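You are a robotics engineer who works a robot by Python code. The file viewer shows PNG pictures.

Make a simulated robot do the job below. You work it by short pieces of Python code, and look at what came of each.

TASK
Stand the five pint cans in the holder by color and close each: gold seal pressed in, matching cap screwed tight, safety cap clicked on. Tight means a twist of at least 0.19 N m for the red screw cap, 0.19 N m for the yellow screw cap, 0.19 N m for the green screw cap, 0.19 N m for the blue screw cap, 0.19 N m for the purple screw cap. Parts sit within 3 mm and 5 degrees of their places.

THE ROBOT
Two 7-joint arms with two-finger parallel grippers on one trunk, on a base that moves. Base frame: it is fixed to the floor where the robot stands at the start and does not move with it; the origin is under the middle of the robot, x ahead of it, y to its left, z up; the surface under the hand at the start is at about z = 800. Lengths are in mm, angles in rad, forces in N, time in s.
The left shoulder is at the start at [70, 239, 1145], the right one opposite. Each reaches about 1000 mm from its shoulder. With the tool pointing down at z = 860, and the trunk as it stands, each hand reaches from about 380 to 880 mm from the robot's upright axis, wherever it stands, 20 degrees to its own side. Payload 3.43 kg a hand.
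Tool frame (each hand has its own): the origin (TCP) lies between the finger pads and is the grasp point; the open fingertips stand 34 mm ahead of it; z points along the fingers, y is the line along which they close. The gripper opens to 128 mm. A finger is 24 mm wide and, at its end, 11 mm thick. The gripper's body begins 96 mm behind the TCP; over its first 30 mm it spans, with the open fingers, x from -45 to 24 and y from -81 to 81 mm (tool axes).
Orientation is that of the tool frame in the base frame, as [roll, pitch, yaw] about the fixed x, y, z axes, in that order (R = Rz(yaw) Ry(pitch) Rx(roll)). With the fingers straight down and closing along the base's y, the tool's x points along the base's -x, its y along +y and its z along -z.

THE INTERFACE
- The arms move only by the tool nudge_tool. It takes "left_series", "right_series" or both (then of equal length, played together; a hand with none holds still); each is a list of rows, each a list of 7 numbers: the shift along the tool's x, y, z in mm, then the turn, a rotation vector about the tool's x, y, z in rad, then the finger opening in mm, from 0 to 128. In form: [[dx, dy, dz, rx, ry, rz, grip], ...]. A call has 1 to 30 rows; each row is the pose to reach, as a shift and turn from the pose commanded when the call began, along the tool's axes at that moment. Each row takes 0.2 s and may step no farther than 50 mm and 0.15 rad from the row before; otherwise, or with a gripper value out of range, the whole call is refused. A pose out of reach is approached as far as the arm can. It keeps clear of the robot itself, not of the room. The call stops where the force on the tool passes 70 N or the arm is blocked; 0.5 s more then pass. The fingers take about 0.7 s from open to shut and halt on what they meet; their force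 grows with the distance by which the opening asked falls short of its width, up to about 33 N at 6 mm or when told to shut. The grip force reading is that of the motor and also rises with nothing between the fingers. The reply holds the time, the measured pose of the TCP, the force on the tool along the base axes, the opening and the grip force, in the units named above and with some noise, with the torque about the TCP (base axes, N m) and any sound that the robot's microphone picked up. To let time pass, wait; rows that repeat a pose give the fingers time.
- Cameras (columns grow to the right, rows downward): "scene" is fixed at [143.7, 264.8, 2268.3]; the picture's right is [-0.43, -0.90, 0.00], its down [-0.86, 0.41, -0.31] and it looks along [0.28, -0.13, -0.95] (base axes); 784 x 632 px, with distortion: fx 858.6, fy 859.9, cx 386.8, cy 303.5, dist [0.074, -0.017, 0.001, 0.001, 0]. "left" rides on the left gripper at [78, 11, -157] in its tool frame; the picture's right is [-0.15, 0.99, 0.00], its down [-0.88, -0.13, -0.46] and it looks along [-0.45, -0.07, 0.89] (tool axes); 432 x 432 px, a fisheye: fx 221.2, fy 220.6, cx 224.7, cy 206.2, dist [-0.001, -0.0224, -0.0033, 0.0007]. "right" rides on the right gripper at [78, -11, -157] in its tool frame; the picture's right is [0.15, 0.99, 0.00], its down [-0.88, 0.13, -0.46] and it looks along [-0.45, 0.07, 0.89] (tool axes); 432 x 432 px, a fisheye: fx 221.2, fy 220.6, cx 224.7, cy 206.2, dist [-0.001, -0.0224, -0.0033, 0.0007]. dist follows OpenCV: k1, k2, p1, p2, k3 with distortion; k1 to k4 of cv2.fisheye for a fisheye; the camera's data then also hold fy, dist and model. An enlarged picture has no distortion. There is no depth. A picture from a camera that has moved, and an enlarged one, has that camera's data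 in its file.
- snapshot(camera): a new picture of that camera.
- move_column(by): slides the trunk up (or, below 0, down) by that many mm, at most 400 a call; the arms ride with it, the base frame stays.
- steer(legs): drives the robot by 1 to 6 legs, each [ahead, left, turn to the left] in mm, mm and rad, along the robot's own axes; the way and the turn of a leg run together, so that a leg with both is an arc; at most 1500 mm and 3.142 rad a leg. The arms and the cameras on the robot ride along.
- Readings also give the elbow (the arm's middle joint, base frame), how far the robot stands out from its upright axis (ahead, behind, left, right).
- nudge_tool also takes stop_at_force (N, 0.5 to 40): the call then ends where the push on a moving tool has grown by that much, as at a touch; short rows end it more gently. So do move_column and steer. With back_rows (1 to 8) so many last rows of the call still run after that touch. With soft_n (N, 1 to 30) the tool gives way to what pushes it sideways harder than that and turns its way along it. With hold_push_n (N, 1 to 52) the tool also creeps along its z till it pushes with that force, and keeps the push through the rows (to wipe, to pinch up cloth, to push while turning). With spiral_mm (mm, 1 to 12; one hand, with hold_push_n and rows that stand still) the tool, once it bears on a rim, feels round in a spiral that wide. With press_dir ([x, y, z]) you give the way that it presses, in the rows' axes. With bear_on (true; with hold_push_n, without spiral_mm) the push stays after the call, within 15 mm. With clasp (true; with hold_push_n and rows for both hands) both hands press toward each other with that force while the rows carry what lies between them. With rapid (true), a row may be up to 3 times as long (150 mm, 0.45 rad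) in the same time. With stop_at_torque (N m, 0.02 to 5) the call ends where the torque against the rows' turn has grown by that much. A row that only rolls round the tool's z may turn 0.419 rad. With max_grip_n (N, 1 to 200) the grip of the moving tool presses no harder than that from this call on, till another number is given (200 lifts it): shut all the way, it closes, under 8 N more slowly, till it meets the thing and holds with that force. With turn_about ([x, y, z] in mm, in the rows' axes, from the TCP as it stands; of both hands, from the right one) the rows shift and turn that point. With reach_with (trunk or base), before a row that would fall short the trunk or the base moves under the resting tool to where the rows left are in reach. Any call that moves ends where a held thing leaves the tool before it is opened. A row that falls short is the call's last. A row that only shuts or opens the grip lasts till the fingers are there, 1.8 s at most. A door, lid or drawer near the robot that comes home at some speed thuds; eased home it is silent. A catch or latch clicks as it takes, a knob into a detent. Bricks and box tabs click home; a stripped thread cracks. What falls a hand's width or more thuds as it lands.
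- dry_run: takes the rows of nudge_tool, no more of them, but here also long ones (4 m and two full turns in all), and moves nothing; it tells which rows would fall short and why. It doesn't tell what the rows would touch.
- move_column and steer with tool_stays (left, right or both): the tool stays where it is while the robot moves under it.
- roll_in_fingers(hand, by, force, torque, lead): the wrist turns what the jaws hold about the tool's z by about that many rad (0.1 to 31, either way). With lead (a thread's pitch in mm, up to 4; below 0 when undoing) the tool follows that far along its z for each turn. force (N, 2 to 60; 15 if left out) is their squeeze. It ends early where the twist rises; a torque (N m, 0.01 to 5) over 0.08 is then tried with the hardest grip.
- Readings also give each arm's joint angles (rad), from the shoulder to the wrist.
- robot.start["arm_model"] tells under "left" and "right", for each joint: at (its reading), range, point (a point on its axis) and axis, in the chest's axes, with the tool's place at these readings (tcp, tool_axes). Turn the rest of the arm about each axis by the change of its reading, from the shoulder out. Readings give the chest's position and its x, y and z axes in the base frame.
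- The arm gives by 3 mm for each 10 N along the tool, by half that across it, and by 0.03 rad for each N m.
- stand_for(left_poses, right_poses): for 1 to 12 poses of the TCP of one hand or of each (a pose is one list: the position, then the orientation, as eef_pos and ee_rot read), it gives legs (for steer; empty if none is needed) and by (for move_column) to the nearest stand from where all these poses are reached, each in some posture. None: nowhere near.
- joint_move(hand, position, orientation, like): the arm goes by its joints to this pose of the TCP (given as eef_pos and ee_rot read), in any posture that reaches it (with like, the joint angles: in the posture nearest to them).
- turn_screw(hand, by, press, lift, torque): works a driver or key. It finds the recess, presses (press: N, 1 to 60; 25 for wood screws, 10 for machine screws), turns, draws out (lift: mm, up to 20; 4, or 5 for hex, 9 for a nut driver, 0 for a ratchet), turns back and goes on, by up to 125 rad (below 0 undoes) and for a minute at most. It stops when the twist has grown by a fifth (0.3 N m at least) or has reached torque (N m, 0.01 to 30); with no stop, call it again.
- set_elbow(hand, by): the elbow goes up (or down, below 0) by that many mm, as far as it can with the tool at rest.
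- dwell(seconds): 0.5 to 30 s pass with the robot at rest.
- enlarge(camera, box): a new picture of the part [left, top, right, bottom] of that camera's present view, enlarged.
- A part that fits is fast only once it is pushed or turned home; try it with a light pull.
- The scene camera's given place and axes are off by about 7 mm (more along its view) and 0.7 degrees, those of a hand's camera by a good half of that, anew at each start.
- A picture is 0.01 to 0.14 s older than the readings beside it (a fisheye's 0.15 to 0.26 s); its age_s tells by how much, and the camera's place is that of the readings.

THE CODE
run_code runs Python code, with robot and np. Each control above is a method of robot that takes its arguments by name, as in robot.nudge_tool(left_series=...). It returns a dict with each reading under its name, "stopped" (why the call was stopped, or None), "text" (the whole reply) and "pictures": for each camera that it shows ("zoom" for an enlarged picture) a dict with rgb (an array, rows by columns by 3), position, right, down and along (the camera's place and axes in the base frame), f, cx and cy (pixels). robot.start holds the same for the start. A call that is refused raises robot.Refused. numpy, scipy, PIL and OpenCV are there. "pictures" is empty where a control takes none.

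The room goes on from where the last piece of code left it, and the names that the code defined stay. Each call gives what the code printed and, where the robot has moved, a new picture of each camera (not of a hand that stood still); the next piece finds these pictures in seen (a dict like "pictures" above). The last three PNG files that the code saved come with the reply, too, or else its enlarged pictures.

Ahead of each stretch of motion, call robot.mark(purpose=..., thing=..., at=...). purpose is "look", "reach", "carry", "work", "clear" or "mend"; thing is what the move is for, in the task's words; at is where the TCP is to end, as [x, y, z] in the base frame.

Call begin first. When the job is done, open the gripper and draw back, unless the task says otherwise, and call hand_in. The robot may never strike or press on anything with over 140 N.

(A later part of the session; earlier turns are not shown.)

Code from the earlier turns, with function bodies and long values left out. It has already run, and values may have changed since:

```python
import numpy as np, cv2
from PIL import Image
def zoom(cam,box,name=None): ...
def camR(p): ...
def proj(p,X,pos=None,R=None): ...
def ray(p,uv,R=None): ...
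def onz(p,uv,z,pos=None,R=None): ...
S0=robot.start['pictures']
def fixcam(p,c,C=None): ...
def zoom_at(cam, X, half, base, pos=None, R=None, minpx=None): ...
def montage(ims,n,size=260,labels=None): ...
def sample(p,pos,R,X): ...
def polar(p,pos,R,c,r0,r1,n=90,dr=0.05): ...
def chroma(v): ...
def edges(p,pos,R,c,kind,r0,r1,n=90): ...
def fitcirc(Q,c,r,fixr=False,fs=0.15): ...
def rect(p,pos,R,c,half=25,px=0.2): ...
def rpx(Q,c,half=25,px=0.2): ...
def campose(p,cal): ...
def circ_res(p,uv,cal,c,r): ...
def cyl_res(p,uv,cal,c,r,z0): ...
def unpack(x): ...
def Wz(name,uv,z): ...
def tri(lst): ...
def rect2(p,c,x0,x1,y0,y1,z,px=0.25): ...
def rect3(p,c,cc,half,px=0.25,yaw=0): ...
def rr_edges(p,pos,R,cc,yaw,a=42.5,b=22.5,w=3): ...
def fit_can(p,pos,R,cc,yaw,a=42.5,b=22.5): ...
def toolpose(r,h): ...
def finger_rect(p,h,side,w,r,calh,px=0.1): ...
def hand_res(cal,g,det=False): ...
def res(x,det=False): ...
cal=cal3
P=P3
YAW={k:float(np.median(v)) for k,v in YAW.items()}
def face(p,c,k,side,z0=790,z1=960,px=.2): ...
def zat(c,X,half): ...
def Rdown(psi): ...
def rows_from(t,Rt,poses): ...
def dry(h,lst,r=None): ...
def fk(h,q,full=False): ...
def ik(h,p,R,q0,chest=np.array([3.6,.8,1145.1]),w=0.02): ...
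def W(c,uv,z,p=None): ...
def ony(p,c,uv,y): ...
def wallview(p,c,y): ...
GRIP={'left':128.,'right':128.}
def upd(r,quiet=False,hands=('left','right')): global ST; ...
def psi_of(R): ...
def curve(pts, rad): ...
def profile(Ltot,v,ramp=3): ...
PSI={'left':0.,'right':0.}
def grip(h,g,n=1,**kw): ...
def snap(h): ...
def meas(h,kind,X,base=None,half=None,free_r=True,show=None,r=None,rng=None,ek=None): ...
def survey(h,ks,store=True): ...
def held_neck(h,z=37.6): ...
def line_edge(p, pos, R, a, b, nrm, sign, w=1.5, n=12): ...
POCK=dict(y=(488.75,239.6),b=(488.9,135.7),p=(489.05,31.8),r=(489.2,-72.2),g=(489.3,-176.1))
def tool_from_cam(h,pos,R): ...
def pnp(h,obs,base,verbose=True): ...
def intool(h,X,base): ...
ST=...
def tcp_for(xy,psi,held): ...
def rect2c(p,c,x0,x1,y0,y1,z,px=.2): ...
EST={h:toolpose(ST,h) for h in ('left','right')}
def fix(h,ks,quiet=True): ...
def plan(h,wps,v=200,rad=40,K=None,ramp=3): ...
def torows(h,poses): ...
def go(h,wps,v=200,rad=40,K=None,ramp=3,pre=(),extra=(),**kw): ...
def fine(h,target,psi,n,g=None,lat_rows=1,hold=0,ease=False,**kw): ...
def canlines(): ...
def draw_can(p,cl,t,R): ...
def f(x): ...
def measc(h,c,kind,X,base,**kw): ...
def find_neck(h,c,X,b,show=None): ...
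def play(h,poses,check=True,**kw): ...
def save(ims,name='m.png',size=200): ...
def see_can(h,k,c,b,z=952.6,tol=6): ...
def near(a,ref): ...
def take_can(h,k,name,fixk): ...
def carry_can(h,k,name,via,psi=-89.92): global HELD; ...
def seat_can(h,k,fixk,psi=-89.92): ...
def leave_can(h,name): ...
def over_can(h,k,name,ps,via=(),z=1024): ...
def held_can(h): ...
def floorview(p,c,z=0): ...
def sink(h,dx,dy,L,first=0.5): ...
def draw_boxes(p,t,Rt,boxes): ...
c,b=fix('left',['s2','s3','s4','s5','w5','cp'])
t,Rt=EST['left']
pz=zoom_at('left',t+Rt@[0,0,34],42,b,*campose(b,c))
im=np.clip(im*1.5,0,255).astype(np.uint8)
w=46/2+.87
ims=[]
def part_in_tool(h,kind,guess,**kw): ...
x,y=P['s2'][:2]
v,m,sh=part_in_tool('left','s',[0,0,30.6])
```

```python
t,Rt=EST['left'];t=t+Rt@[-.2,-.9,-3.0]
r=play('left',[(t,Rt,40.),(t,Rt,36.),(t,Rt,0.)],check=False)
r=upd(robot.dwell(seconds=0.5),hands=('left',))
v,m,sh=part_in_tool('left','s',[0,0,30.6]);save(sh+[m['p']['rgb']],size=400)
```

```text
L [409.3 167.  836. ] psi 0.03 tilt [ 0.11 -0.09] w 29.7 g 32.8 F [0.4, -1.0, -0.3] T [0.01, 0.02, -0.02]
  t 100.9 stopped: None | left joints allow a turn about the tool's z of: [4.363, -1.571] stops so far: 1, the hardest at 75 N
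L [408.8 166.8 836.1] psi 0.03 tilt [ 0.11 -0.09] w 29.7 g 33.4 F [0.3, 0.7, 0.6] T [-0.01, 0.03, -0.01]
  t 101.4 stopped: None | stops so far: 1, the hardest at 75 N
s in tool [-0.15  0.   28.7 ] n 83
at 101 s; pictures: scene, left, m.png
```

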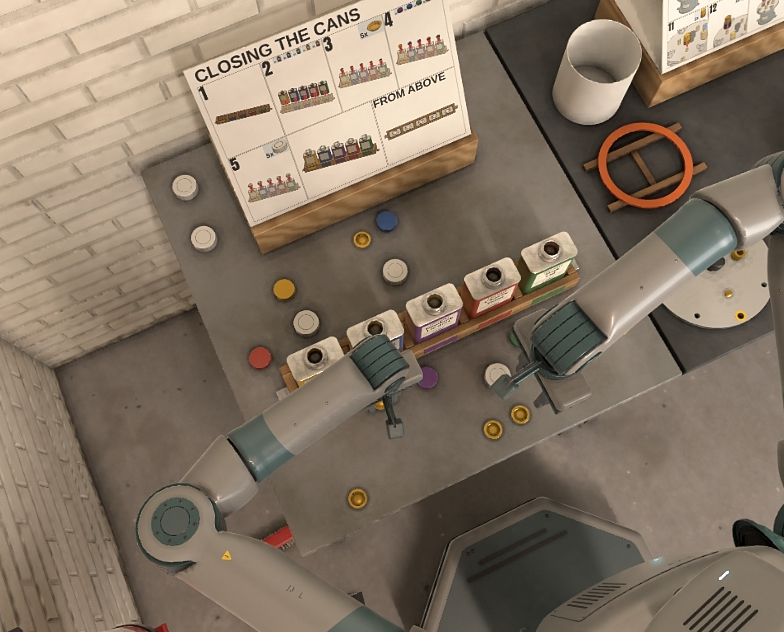

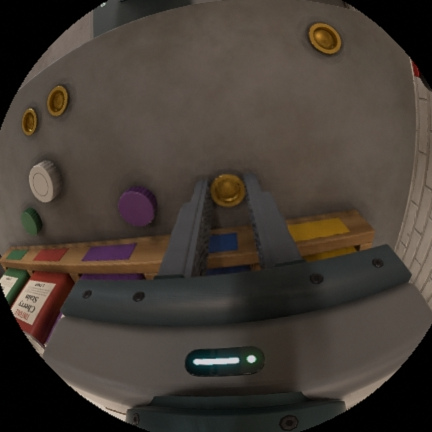

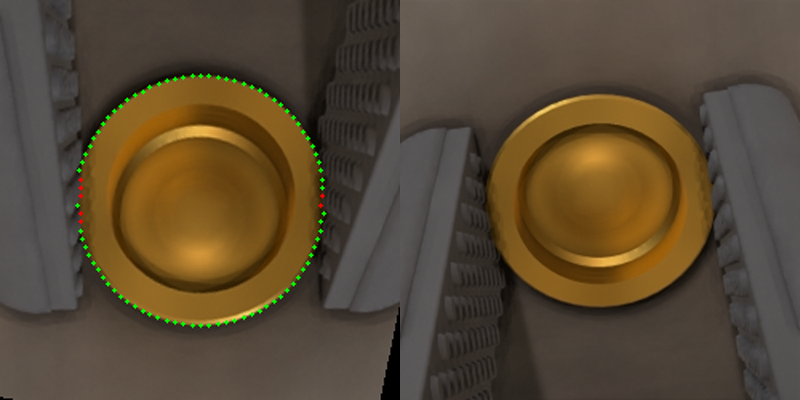

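```python
HELD=v.copy();ZN=961.6
def scene_neck(k,show=None):
    b=S0['scene'];X=np.r_[POCK[k],ZN];m=meas('scene','n',X,b,show=show)
    return m
NK={};sh=[]
for k in 'ybprg':
    m=scene_neck(k,sh);print(k,m['c'].round(2),'%.2f'%m['r'],m['n'],(m['c'][:2]-POCK[k]).round(2))
    NK[k]=m['c'].copy() if m['n']>55 else np.r_[POCK[k],ZN]
save(sh)
t=EST['left'][0];x,y=NK['b'][:2];robot.mark(purpose='carry',thing='gold seal for the blue can',at=[x,y,991])
r=go('left',[(t[0],t[1],1020),(x,y,1020),(x,y,1006)],v=170,rad=[35,13],ramp=4)
def settle(h): return upd(robot.dwell(seconds=0.5),hands=(h,))
r=settle('left')
```

```text
y [488.07 239.33 961.6 ] 12.63 61 [-0.68 -0.27]
b [488.3  136.04 961.6 ] 12.25 64 [-0.6   0.34]
p [488.5   31.85 961.6 ] 12.25 86 [-0.55  0.05]
r [488.68 -72.37 961.6 ] 12.25 90 [-0.52 -0.17]
g [ 489.51 -176.29  961.6 ] 12.26 88 [ 0.21 -0.19]
L [ 486.9  137.9 1002.1] psi 0.03 tilt [ 0.11 -0.09] w 29.7 g 33.3 F [0.2, 0.4, 0.0] T [0.02, 0.02, 0.03]
  t 104.1 stopped: None | left joints allow a turn about the tool's z of: [4.189, -2.094] stops so far: 1, the hardest at 75 N
L [ 486.8  137.9 1001.9] psi 0.03 tilt [ 0.11 -0.09] w 29.7 g 33.2 F [0.0, -0.5, 0.3] T [0.0, -0.01, 0.02]
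  t 104.6 stopped: None | stops so far: 1, the hardest at 75 N
at 105 s; pictures: scene, left, m.png
```

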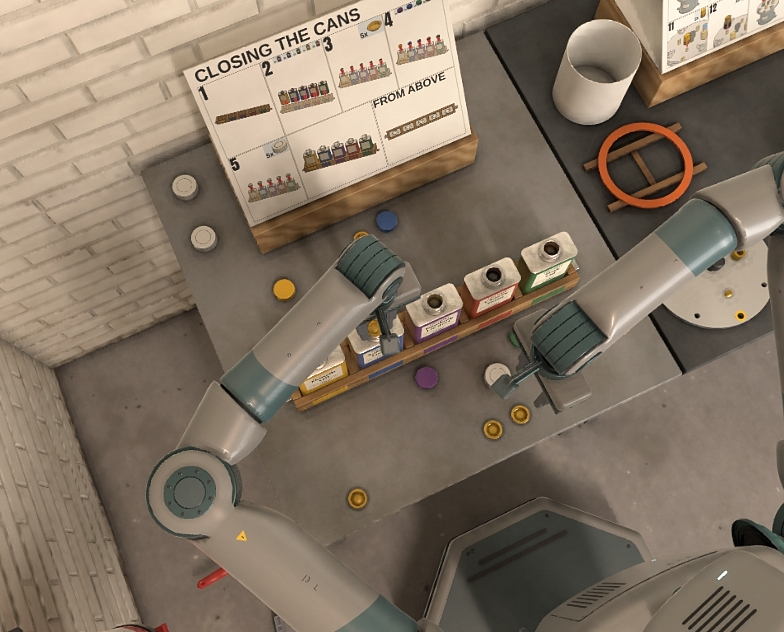

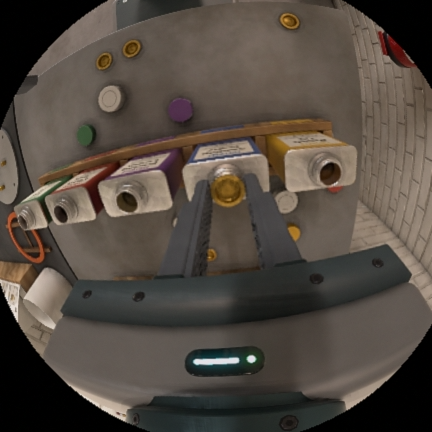

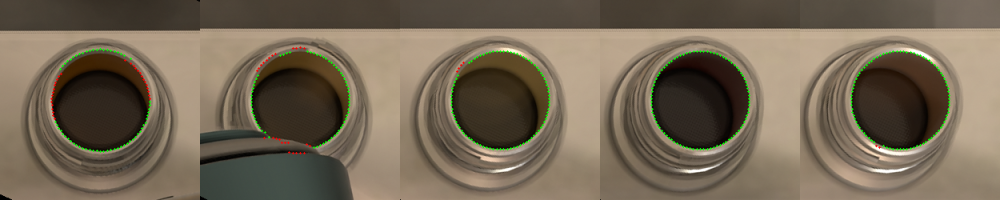

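```python
for k in 'ybprg': P['n'+k]=NK[k].copy();YAW['n'+k]=np.pi/2
c,b=fix('left',['np','nr','s3','s4','s5','w5','cp']);t,Rt=EST['left']
sh=[]
for k in ('ny','np','nr'):
    m=measc('left',c,'n',P[k],b,show=sh);print(k,(m['c']-P[k]).round(2),'%.2f'%m['r'],m['n'],m['c3'].round(2))
    if k=='ny' and m['n']>70: P[k]=m['c'].copy()
v,m,s2_=part_in_tool('left','s',HELD);sh+=s2_
pz=zoom_at('left',np.r_[P['nb'][:2],950],55,b,*campose(b,c))
x=fit_can(pz,*campose(pz,c),np.r_[P['nb'][:2],943.8],np.pi/2,43,23);print('blue top',x.round(2))
print('seal centre',(t+Rt@v).round(2),'neck',P['nb'].round(2))
im=cv2.resize(pz['rgb'],None,fx=2,fy=2,interpolation=cv2.INTER_CUBIC)
th=np.linspace(0,2*np.pi,60)
for rr,z in ((13.8,ZN),(18,944.5)):
    cv2.polylines(im,[np.round((proj(pz,np.c_[P['nb'][0]+rr*np.cos(th),P['nb'][1]+rr*np.sin(th),np.full(60,z)],*campose(pz,c))+.5)*2-.5).astype(np.int32)],False,(0,255,0),1)
Image.fromarray(im).save('a1.png');save(sh)
```

```text
fix with {'np': 78, 'nr': 75, 's3': 90, 's4': 90, 's5': 90, 'w5': 90, 'cp': 65}
pnp tool [ 487.34  137.02 1001.47] psi -0.05 tilt [ 0.03 -0.15] | minus reading [ 0.54 -0.88 -0.43] [-0.06  0.09 -0.08] dcal [-0.46 -0.34 -0.42] [-2.6  0.5  0.7]
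   est was off by [ 0.97 -0.98  4.53] [0.15 0.02 0.05]
ny [-0.37 -0.24  0.  ] 12.24 84 [487.63 239.   961.78]
np [-0.    0.02  0.  ] 12.24 78 [488.42  31.98 961.79]
nr [0.06 0.06 0.  ] 12.30 74 [488.28 -71.01 962.75]
s in tool [-2.500e-01  1.000e-02  2.875e+01] n 84
blue top [488.15 135.9    1.57  42.85  22.95]
seal centre [487.6  136.95 972.73] neck [488.3  136.04 961.6 ]
at 105 s; pictures: a1.png, m.png
```

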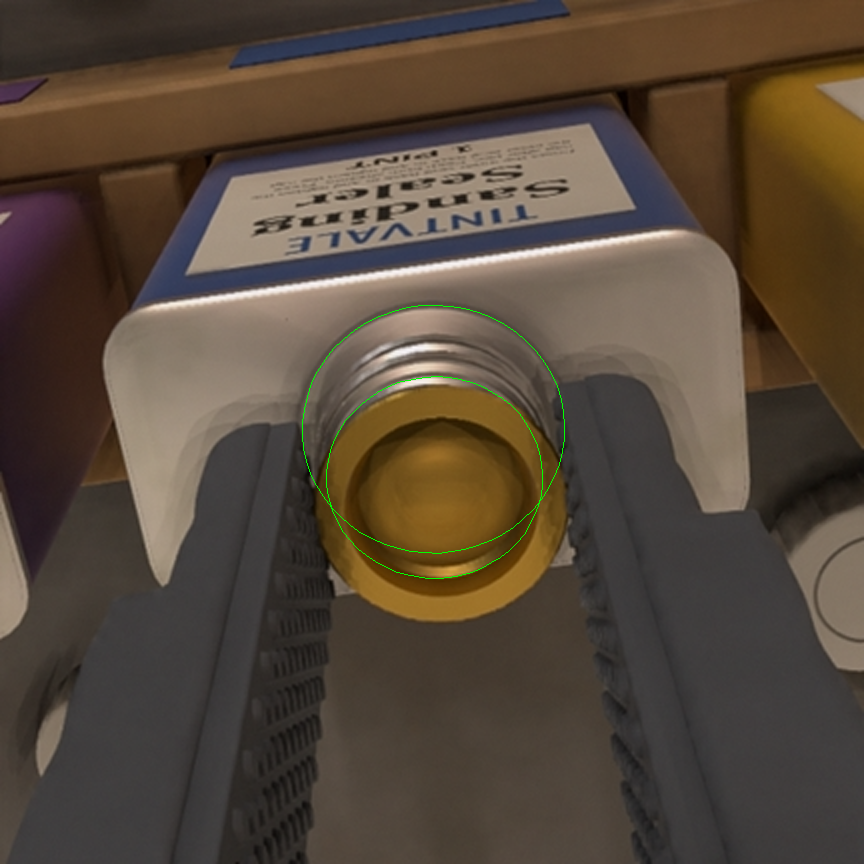

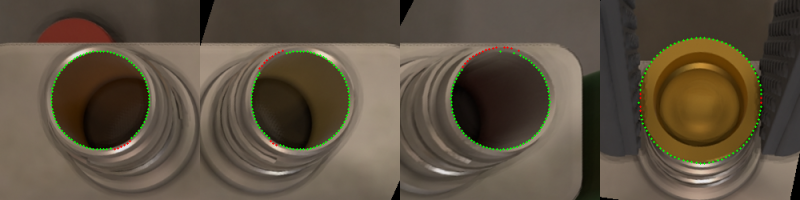

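```python
HELD=v.copy();tx=tcp_for(P['nb'][:2],0,v);z0=t[2];Rg=Rdown(0)
zs=[z0-.5,z0-1.5,z0-3,z0-4.5,z0-6,z0-7.5,z0-9,z0-10.5,z0-11.5]
r=play('left',[(np.r_[tx,z],Rg,0.) for z in zs],check=False,stop_at_force=5)
r=settle('left')
c,b=fix('left',['np','ny','s3','s4','s5','w5']);t,Rt=EST['left']
v,m,sh=part_in_tool('left','s',HELD);print('seal centre',(t+Rt@v).round(2),'neck',P['nb'].round(2));save(sh+[m['p']['rgb']],size=400)
```

```text
L [488.5 136.2 992.2] psi 0.03 tilt [ 0.11 -0.02] w 29.7 g 33.1 F [0.7, -0.2, 2.4] T [0.08, -0.02, 0.01]
  t 106.6 stopped: None | left joints allow a turn about the tool's z of: [4.189, -1.745] stops so far: 1, the hardest at 75 N
L [488.6 136.1 992.1] psi 0.03 tilt [ 0.11 -0.02] w 29.7 g 33.3 F [-0.7, 0.3, 5.0] T [0.02, 0.02, 0.01]
  t 107.1 stopped: None | stops so far: 1, the hardest at 75 N
fix with {'np': 77, 'ny': 83, 's3': 90, 's4': 90, 's5': 90, 'w5': 90}
pnp tool [487.79 135.74 992.63] psi -0.04 tilt [ 0.07 -0.09] | minus reading [-0.81 -0.36  0.53] [-0.07  0.05 -0.07] dcal [ 1.02  1.21 -0.31] [-2.8 -1.3  0.1]
   est was off by [ 0.27  0.29 -2.66] [0.09 0.06 0.04]
s in tool [-2.600e-01 -1.000e-02  2.878e+01] n 84
seal centre [488.08 135.69 963.85] neck [488.3  136.04 961.6 ]
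at 107 s; pictures: scene, left, m.png
```

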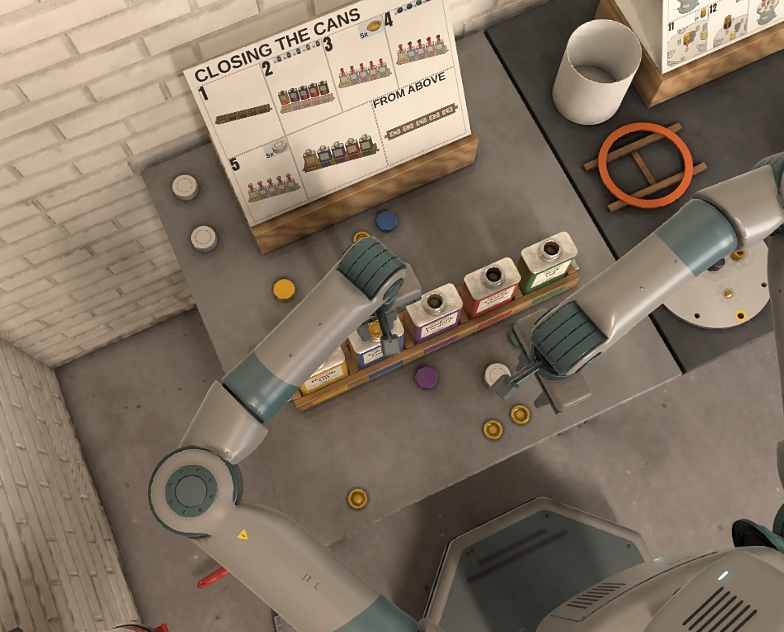

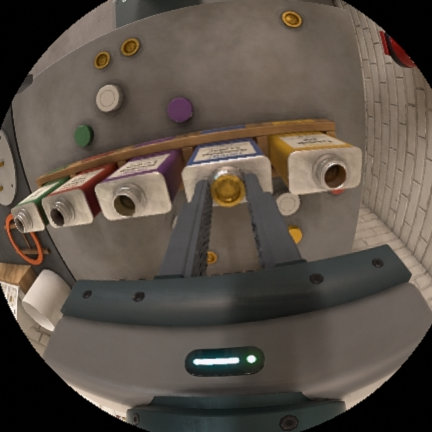

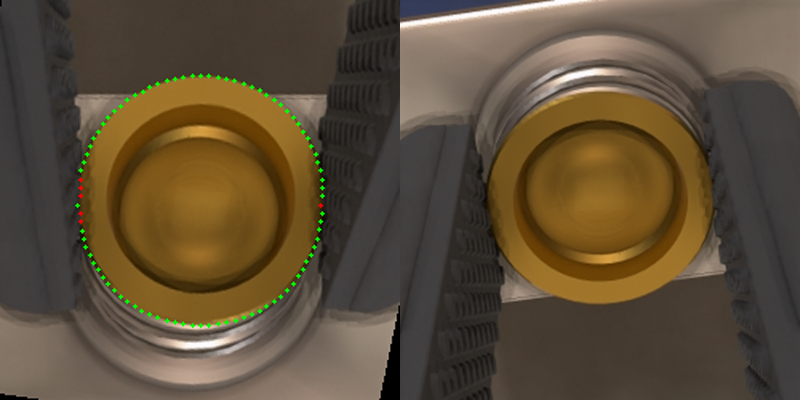

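```python
robot.mark(purpose='work',thing='gold seal in the blue can',at=[488,136,991])
def press(h,F,n=7,g=None,**kw):
    g=GRIP[h] if g is None else g
    r=robot.nudge_tool(**{h+'_series':[[0,0,0,0,0,0,float(g)]]*n},hold_push_n=F,**kw);upd(r,False,(h,));EST[h]=toolpose(ST,h);GRIP[h]=g;return r
r=press('left',25)
c,b=fix('left',['np','ny','s3','s4','s5','w5']);t,Rt=EST['left']
v,m,sh=part_in_tool('left','s',HELD);print('seal centre',(t+Rt@v).round(2),'neck',P['nb'].round(2));save(sh+[m['p']['rgb']],size=400)
```

```text
L [488.5 136.1 991.8] psi 0.09 tilt [ 0.46 -0.03] w 29.7 g 33.4 F [0.1, 0.6, 24.6] T [0.1, -0.01, 0.02]
  t 108.7 stopped: None | left joints allow a turn about the tool's z of: [4.189, -1.745] stops so far: 1, the hardest at 75 N
fix with {'np': 74, 'ny': 84, 's3': 90, 's4': 90, 's5': 90, 'w5': 90}
pnp tool [487.78 135.73 992.29] psi -0.03 tilt [ 0.38 -0.11] | minus reading [-0.72 -0.37  0.49] [-0.08  0.07 -0.12] dcal [ 0.66  0.36 -1.34] [-1.4  1.4 -0.1]
   est was off by [ 0.72  0.37 -0.49] [ 0.08 -0.07  0.12]
s in tool [-2.20e-01  2.00e-02  2.86e+01] n 84
seal centre [488.19 135.69 963.69] neck [488.3  136.04 961.6 ]
at 109 s; pictures: scene, m.png
```

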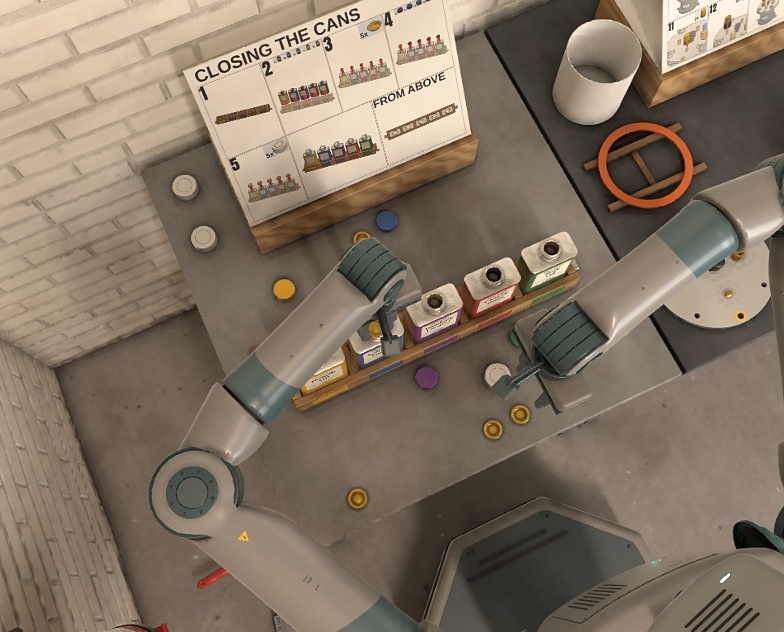

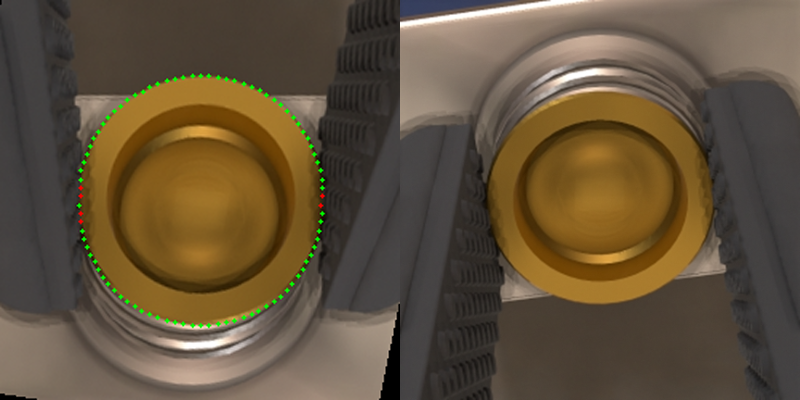

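```python
print(r['text'])
r=settle('left')
```

```text
time_s: 108.7
left_eef_pos: [488.5, 136.1, 991.8]
left_ee_rot: [-3.141, 0.008, -3.14]
left_contact_force: [0.1, 0.6, 24.6]
left_mean force: [-0.05, 0.83, 20.1]
left_ft_torque: [0.1, -0.01, 0.02]
left_width: 29.7
left_grip_force: 33.4
left_joint angles: [1.742, 0.55, -1.59, 1.738, 1.717, -1.613, 1.19]
left_elbow: [328.9, 434.5, 1208.6]
right_eef_pos: [301.1, -37.8, 1018.9]
right_ee_rot: [3.139, 0.0, 1.57]
right_contact_force: [-0.3, 0.5, 0.1]
right_mean force: [-0.15, -0.02, 0.11]
right_ft_torque: [-0.02, 0.0, -0.03]
right_width: 45.9
right_grip_force: 0.1
right_joint angles: [1.904, 0.396, -1.595, 2.199, -1.265, 1.477, 0.216]
right_elbow: [337.6, -374.1, 1276.6]
left joints allow a turn about the tool's z of: [4.189, -1.745]
trunk travel left (down, up): [-626.0, 314.0]
robot x, y, heading: [-113.2, -0.8, 0.001]
stands out: [655.0, 299.0, 504.0, 438.0]
chest position: [-114.4, -0.5, 1145.3]
chest axes: [[1.0, 0.0019, -0.0019], [-0.0019, 1.0, 0.0], [0.0019, 0.0, 1.0]]
stops so far: 1, the hardest at 75 N
L [488.5 136.1 991.8] psi 0.09 tilt [ 0.46 -0.03] w 29.7 g 33.0 F [-1.7, 1.6, 24.6] T [0.12, 0.06, 0.02]
  t 109.2 stopped: None | stops so far: 1, the hardest at 75 N
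at 109 s; pictures: scene
```

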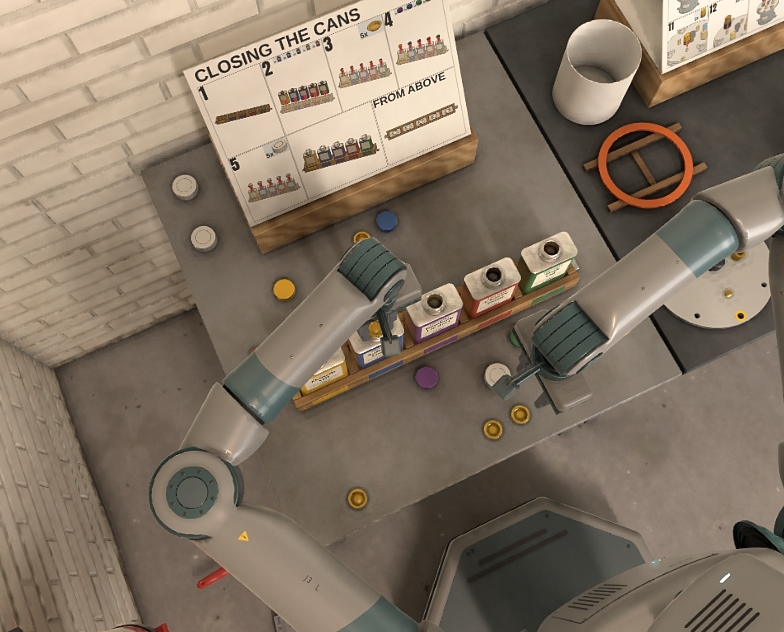

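```python
def zrows(h,dzs,g=None,**kw):
    g=GRIP[h] if g is None else g
    gs=g if hasattr(g,'__len__') else [g]*len(dzs)
    r=robot.nudge_tool(**{h+'_series':[[0,0,float(-d),0,0,0,float(q)] for d,q in zip(dzs,gs)]},**kw);upd(r,False,(h,));EST[h]=toolpose(ST,h);GRIP[h]=gs[-1]
    print('  mean force',r.get(h+'_mean force'));return r
r=zrows('left',[3,6,8.5,10.5,11.5,11.5,11.5,11.5,11.5])
c,b=fix('left',['np','ny','s3','s4','s5','w5']);t,Rt=EST['left']
v,m,sh=part_in_tool('left','s',HELD);print('seal centre',(t+Rt@v).round(2),'neck',P['nb'].round(2));save(sh+[m['p']['rgb']],size=400)
```

```text
L [487.2 136.8 992.5] psi 0.21 tilt [ 0.23 -0.09] w 29.7 g 33.1 F [1.4, -1.0, 2.1] T [-0.01, -0.01, 0.01]
  t 111.1 stopped: None | left joints allow a turn about the tool's z of: [4.189, -1.745] stops so far: 1, the hardest at 75 N
  mean force [0.78, -0.09, 2.65]
fix with {'np': 77, 'ny': 83, 's3': 90, 's4': 90, 's5': 90, 'w5': 90}
pnp tool [487.16 135.82 992.66] psi -0.05 tilt [ 0.11 -0.14] | minus reading [-0.04 -0.98  0.16] [-0.05  0.12 -0.25] dcal [0.68 0.68 0.03] [-3.2  0.9 -1.4]
   est was off by [ 0.04  0.98 -0.16] [ 0.05 -0.12  0.25]
s in tool [-2.500e-01 -1.000e-02  2.876e+01] n 84
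seal centre [487.47 135.75 963.9 ] neck [488.3  136.04 961.6 ]
at 111 s; pictures: scene, m.png
```

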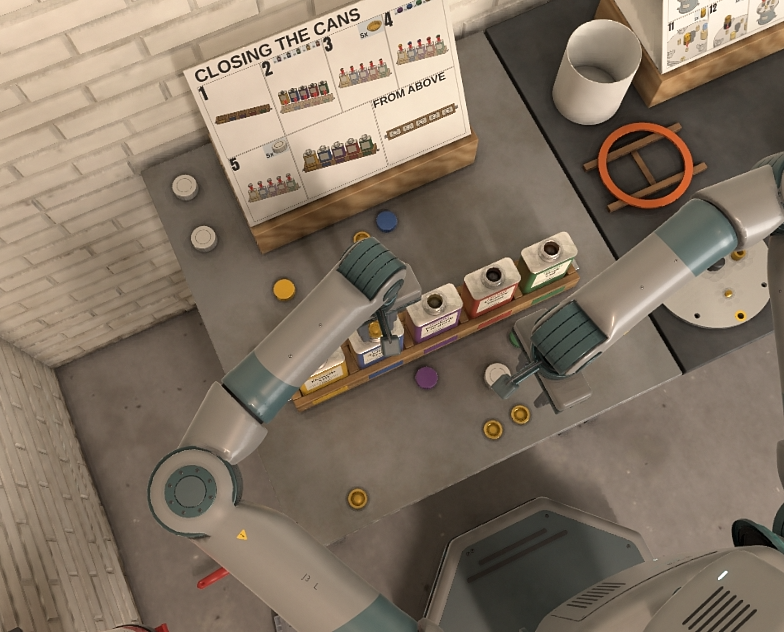

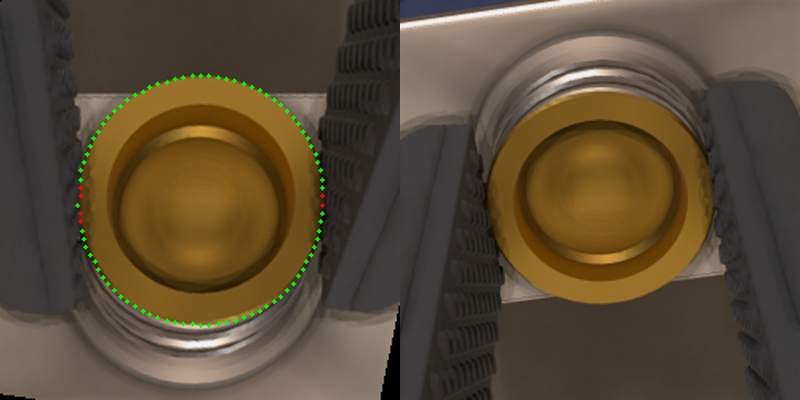

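```python
r=zrows('left',[2,3.7,4.5,4.5,4.5,4.5,4.5,4.5])
c,b=fix('left',['np','ny','s3','s4','s5','w5']);t,Rt=EST['left']
v,m,sh=part_in_tool('left','s',HELD);print('seal centre',(t+Rt@v).round(2),'neck',P['nb'].round(2));save(sh+[m['p']['rgb']],size=400)
def top_z(h,c,b,k):
    pz=zoom_at(h,np.r_[P[k][:2],950],55,b,*campose(b,c));pos,R=campose(pz,c)
    x=fit_can(pz,pos,R,np.r_[P[k][:2],943.8],np.pi/2,43,23);print('can top',x.round(2),'rise by size %.1f'%((pos[2]-943.8)*(1-42.87/x[3])));return x
x=top_z('left',c,b,'nb')
```

```text
L [487.6 137.4 996.6] psi 0.21 tilt [ 0.17 -0.09] w 29.7 g 33.1 F [0.8, 0.2, -0.8] T [0.02, 0.04, -0.02]
  t 112.8 stopped: None | left joints allow a turn about the tool's z of: [4.189, -1.745] stops so far: 1, the hardest at 75 N
  mean force [-0.12, 0.14, -0.12]
fix with {'np': 77, 'ny': 84, 's3': 90, 's4': 90, 's5': 90, 'w5': 90}
pnp tool [488.36 136.29 995.86] psi -0.05 tilt [ 0.02 -0.15] | minus reading [ 0.76 -1.11 -0.74] [-0.06  0.16 -0.25] dcal [ 0.61 -0.17 -1.01] [-2.6  0.1  0.7]
   est was off by [-0.76  1.11  0.74] [ 0.06 -0.16  0.25]
s in tool [-3.6e-01 -1.0e-02  2.9e+01] n 86
seal centre [488.73 136.2  966.86] neck [488.3  136.04 961.6 ]
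can top [488.18 135.9    1.57  42.85  22.98] rise by size -0.1
at 113 s; pictures: scene, left, m.png
```

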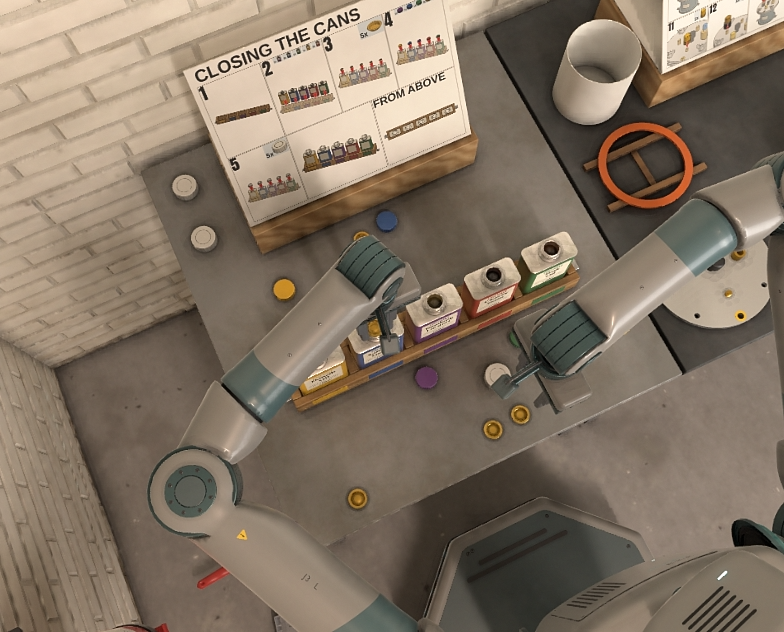

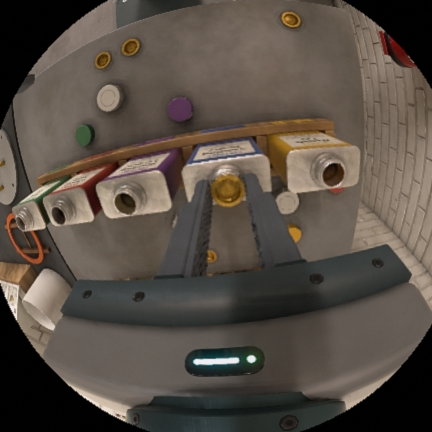

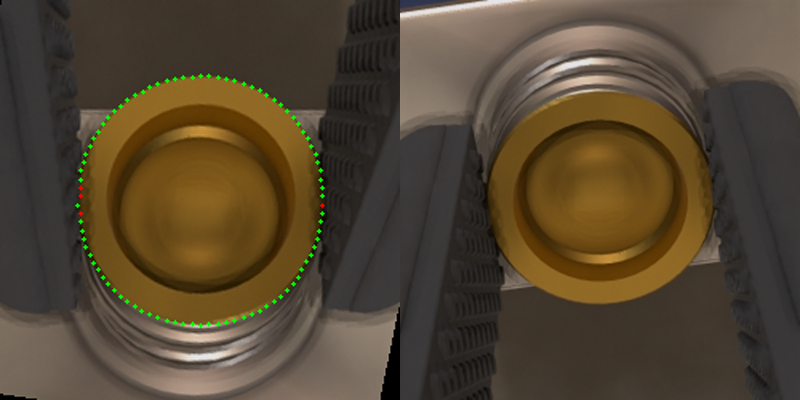

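```python
robot.mark(purpose='mend',thing='gold seal in the blue can',at=[488,136,991])
tx=tcp_for(P['nb'][:2],0,HELD);z0=t[2]
zs=[z0+3,z0+7,z0+8,z0+7,z0+4,z0+1,z0-1.5,z0-3.5,z0-5,z0-6]
r=play('left',[(np.r_[tx,z],Rdown(0),0.) for z in zs],check=False)
robot.mark(purpose='work',thing='gold seal in the blue can',at=[488,136,991])
r=press('left',38,n=9)
def seal_state(h,k,fixk,kind='s'):
    c,b=fix(h,fixk);t,Rt=EST[h]
    v,m,sh=part_in_tool(h,kind,HELD);print('centre',(t+Rt@v).round(2),'neck',P[k].round(2));save(sh+[m['p']['rgb']],size=300);return c,b
c,b=seal_state('left','nb',['np','ny','s3','s4','s5','w5'])
```

```text
L [488.  137.9 992.2] psi 0.21 tilt [ 0.17 -0.09] w 29.7 g 33.0 F [-0.5, -0.5, 4.0] T [0.0, 0.06, 0.0]
  t 115.0 stopped: None | left joints allow a turn about the tool's z of: [4.189, -1.745] stops so far: 1, the hardest at 75 N
L [488.2 137.7 991.9] psi 0.15 tilt [ 0.46 -0.03] w 29.7 g 33.7 F [-2.0, 3.4, 36.6] T [0.02, 0.11, 0.0]
  t 117.0 stopped: None | left joints allow a turn about the tool's z of: [4.189, -1.745] heard: snap stops so far: 1, the hardest at 75 N
fix with {'np': 77, 'ny': 83, 's3': 90, 's4': 90, 's5': 90, 'w5': 90}
pnp tool [488.2  135.62 992.19] psi -0.01 tilt [ 0.32 -0.07] | minus reading [ 0.   -2.08  0.29] [-0.03  0.13 -0.15] dcal [-0.58  0.09 -1.79] [-1.2  1.2  0.7]
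   est was off by [-0.    2.08 -0.29] [ 0.03 -0.13  0.15]
s in tool [-0.43  0.05 29.56] n 83
centre [488.8  135.64 962.63] neck [488.3  136.04 961.6 ]
at 117 s; pictures: scene, left, m.png
```

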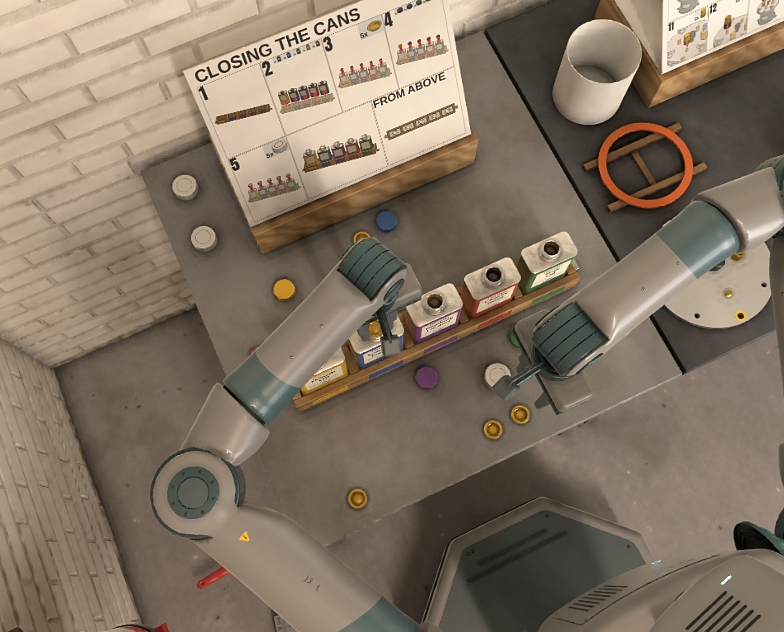

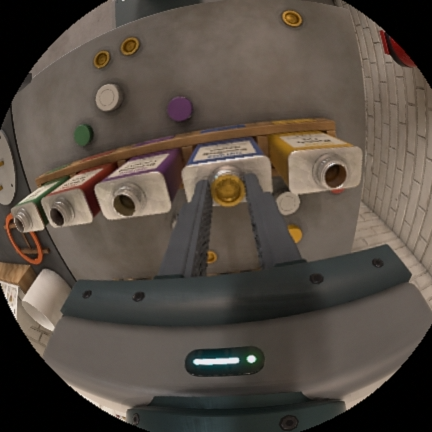

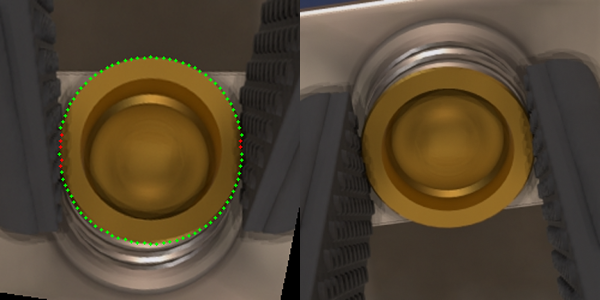

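```python
r=zrows('left',[6,12,17,20.5,22,22,22,22,22])
c,b=seal_state('left','nb',['np','ny','s3','s4','s5','w5']);x=top_z('left',c,b,'nb')
```

```text
L [488.6 136.3 994.4] psi 0.09 tilt [-0.11  0.09] w 29.7 g 33.0 F [0.0, 0.1, -3.7] T [0.0, -0.02, 0.02]
  t 118.9 stopped: None | left joints allow a turn about the tool's z of: [4.189, -1.745] stops so far: 1, the hardest at 75 N
  mean force [0.08, 0.02, -3.59]
fix with {'np': 78, 'ny': 83, 's3': 90, 's4': 90, 's5': 90, 'w5': 90}
pnp tool [488.01 136.6  995.5 ] psi 0.00 tilt [-0.16  0.1 ] | minus reading [-0.59  0.3   1.1 ] [ 0.01  0.05 -0.09] dcal [ 1.41 -0.43 -1.53] [-2.   0.6  0.5]
   est was off by [ 0.59 -0.3  -1.1 ] [-0.01 -0.05  0.09]
s in tool [-0.39 -0.05 30.22] n 81
centre [488.32 136.6  965.28] neck [488.3  136.04 961.6 ]
can top [489.09 136.49   1.56  43.55  23.31] rise by size 3.2
at 119 s; pictures: scene, left, m.png
```

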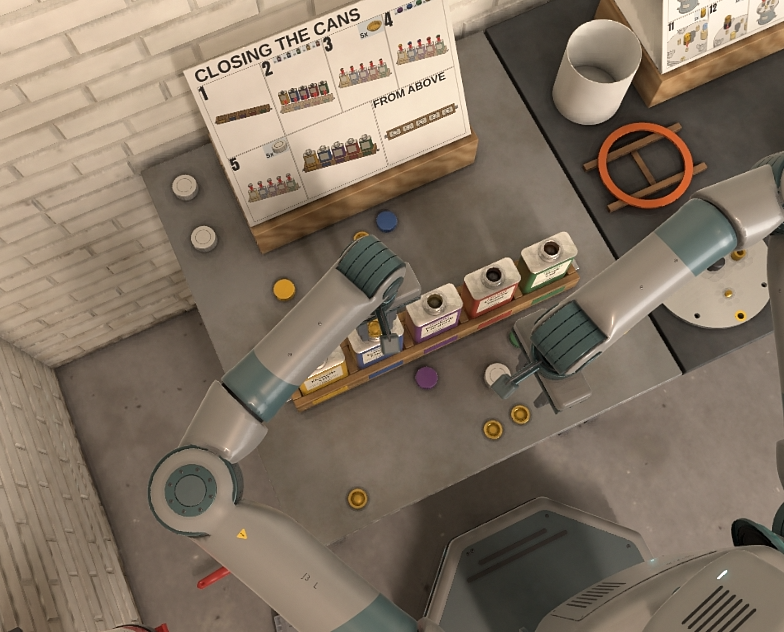

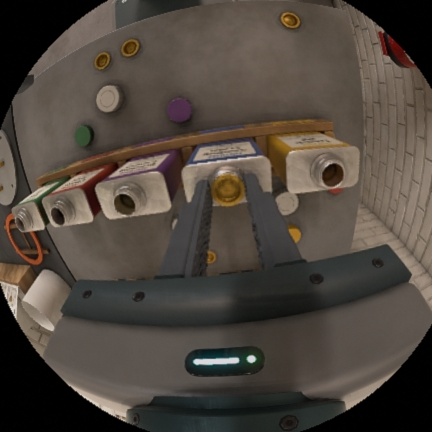

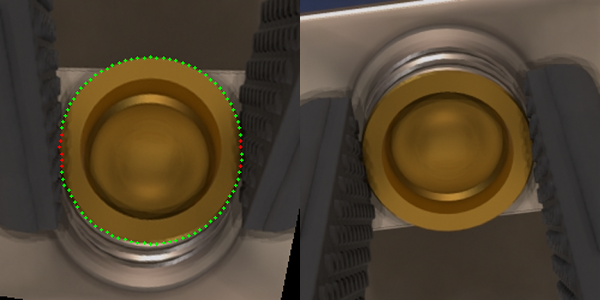

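```python
def let_go(h,name,dz,g=46):
    t,Rt=EST[h];robot.mark(purpose='clear',thing=name,at=[t[0],t[1],t[2]+15])
    t=t-[0,0,dz];rows=[(t+[0,0,dz*.45],Rt,GRIP[h]),(t,Rt,GRIP[h]),(t,Rt,GRIP[h]),(t,Rt,float(g))] if dz else [(t,Rt,float(g))]
    return play(h,rows,check=False)
r=let_go('left','gold seal in the blue can',4.7)
t=EST['left'][0];x,y=P['s5'][:2];robot.mark(purpose='reach',thing='gold seal',at=[x,y,838])
r=go('left',[(t[0],t[1],1010),(420,176,1005),(x,y,880),(x,y,848)],v=180,rad=[12,40,22],ramp=4);r=settle('left');save([snap('left')['rgb']],size=60)
```

```text
L [488.  138.  990.1] psi 0.09 tilt [-0.11  0.02] w 45.9 g 0.1 F [-0.4, -0.1, 0.7] T [0.02, -0.01, -0.06]
  t 120.0 stopped: None | left joints allow a turn about the tool's z of: [4.189, -1.745] stops so far: 1, the hardest at 75 N
L [279.2 268.  847. ] psi 0.21 tilt [-0.    0.09] w 45.9 g 0.1 F [-0.2, 0.1, -0.4] T [0.01, -0.04, -0.03]
  t 123.1 stopped: None | left joints allow a turn about the tool's z of: [4.363, -1.571] stops so far: 1, the hardest at 75 N
L [279.3 268.  846.9] psi 0.21 tilt [-0.    0.09] w 45.9 g 0.1 F [0.1, -0.9, -0.3] T [0.02, -0.02, -0.01]
  t 123.6 stopped: None | stops so far: 1, the hardest at 75 N
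at 124 s; pictures: scene, left, m.png
```

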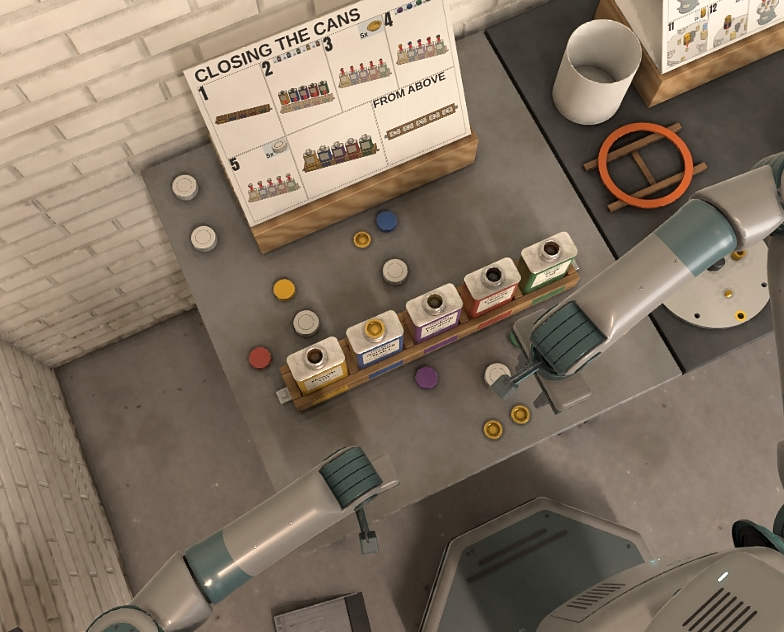

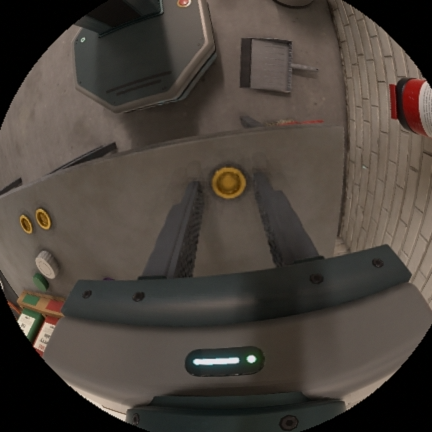

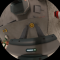

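```python
def take_part(h,k,zt,fixk,g,wmin,wmax,n=4):
    c,b=fix(h,fixk);t,Rt=EST[h];sh=[]
    m=measc(h,c,k[0],P[k],b,show=sh);save(sh,size=150)
    print(k,'moved',(m['c']-P[k])[:2].round(2),'n',m['n'],'r %.2f'%m['r']);assert m['n']>=50 and np.linalg.norm(m['c']-P[k])<2,'not where expected'
    ps=np.degrees(PSI[h]);X=m['c']
    r=fine(h,(X[0],X[1],X[2]+zt),ps,n,g=g,lat_rows=2,ease=True,stop_at_force=5)
    assert not r['stopped']
    r=grip(h,0);assert wmin<r[h+'_width']<wmax
take_part('left','s5',30.8,['s5','s3','s4','w5'],40,28.5,32)
v,m,sh=part_in_tool('left','s',[0,0,30.6]);save(sh,size=200)
```

```text
fix with {'s5': 90, 's3': 83, 's4': 83, 'w5': 90}
pnp tool [280.68 266.6  847.68] psi 0.05 tilt [0.07 0.09] | minus reading [ 1.38 -1.4   0.78] [-0.   -0.07 -0.16] dcal [-0.98  0.1  -1.76] [-1.  -1.3 -1.5]
   est was off by [-2.54  1.26  0.32] [-0.09  0.07 -0.05]
s5 moved [0.03 0.05] n 90 r 15.51
L [278.6 268.2 839.1] psi 0.21 tilt [-0.    0.09] w 40.1 g 0.0 F [-0.4, 0.6, 0.4] T [0.01, 0.0, -0.03]
  t 124.8 stopped: None | left joints allow a turn about the tool's z of: [4.363, -1.571] stops so far: 1, the hardest at 75 N
L [278.2 267.7 839. ] psi 0.21 tilt [-0.06  0.03] w 28.9 g 33.3 F [-0.6, -0.2, -0.4] T [-0.01, 0.01, 0.0]
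  t 125.6 stopped: None | left joints allow a turn about the tool's z of: [4.363, -1.571] stops so far: 1, the hardest at 75 N
s in tool [-0.25 -0.11 31.8 ] n 75
at 126 s; pictures: scene, left, m.png
```

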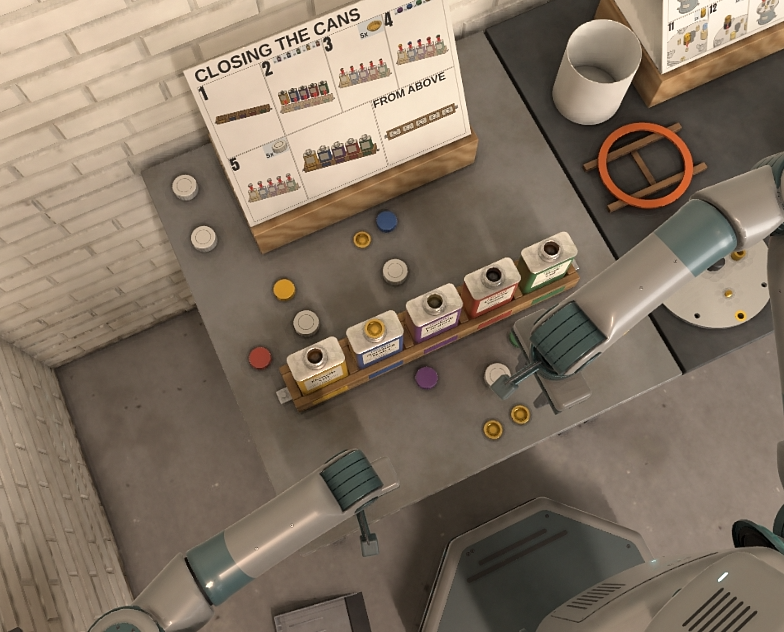

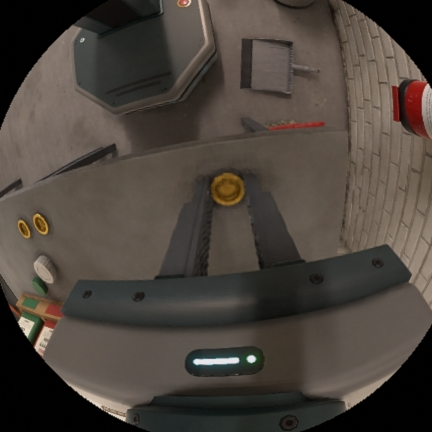

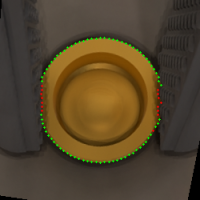

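```python
HELD=v.copy()
def carry_part(h,k,name,zhover,via,psi=None,ztop=None,v=180,rad=None):
    t=EST[h][0];psi=np.degrees(PSI[h]) if psi is None else psi;x,y=tcp_for(P[k][:2],psi,HELD);ztop=ztop or zhover+14
    robot.mark(purpose='carry',thing=name,at=[x,y,zhover-12])
    wp=list(via)+[(x,y,ztop,psi),(x,y,zhover,psi)]
    go(h,wp,v=v,rad=(rad or [35]*len(via))+[13],ramp=4);settle(h)
def aim(h,k,fixk,kind='s',ztop=943.8):
    global HELD
    c,b=fix(h,fixk);t,Rt=EST[h]
    v,m,sh=part_in_tool(h,kind,HELD);HELD=v.copy()
    pz=zoom_at(h,np.r_[P[k][:2],950],58,b,*campose(b,c));x=fit_can(pz,*campose(pz,c),np.r_[P[k][:2],ztop],np.pi/2,43,23)
    print('part',(t+Rt@v).round(2),'neck',P[k].round(2),'can top',x.round(2));save(sh+[pz['rgb']],size=300);return x
t=EST['left'][0]
carry_part('left','ny','gold seal for the yellow can',1009,[(t[0],t[1],870),(420,248,1018)],rad=[25,40])
x=aim('left','ny',['np','nr','s3','s4','w5','cp','w2'])
```

```text
L [ 487.   244.3 1009.9] psi 0.21 tilt [-0.06  0.03] w 28.9 g 32.9 F [-0.2, 0.6, 0.3] T [-0.02, 0.0, 0.02]
  t 128.4 stopped: None | left joints allow a turn about the tool's z of: [4.014, -1.92] stops so far: 1, the hardest at 75 N
L [ 486.9  244.2 1009.6] psi 0.21 tilt [-0.06  0.03] w 28.9 g 33.1 F [0.5, -0.1, 0.2] T [0.0, -0.01, 0.04]
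  t 128.9 stopped: None | stops so far: 1, the hardest at 75 N
fix with {'np': 77, 'nr': 71, 's3': 90, 's4': 90, 'w5': 90, 'cp': 78, 'w2': 31}
pnp tool [ 486.71  242.34 1010.03] psi 0.06 tilt [-0.18 -0.09] | minus reading [-0.19 -1.86  0.43] [-0.12  0.12 -0.15] dcal [ 0.61  0.43 -1.17] [-2.9 -0.9 -0.6]
   est was off by [ 0.74 -3.14 -1.03] [ 0.09 -0.18 -0.06]
s in tool [-0.31 -0.14 31.89] n 70
part [486.92 242.16 978.14] neck [487.7  239.09 961.6 ] can top [487.61 238.92   1.57  42.9   23.05]
at 129 s; pictures: scene, left, m.png
```

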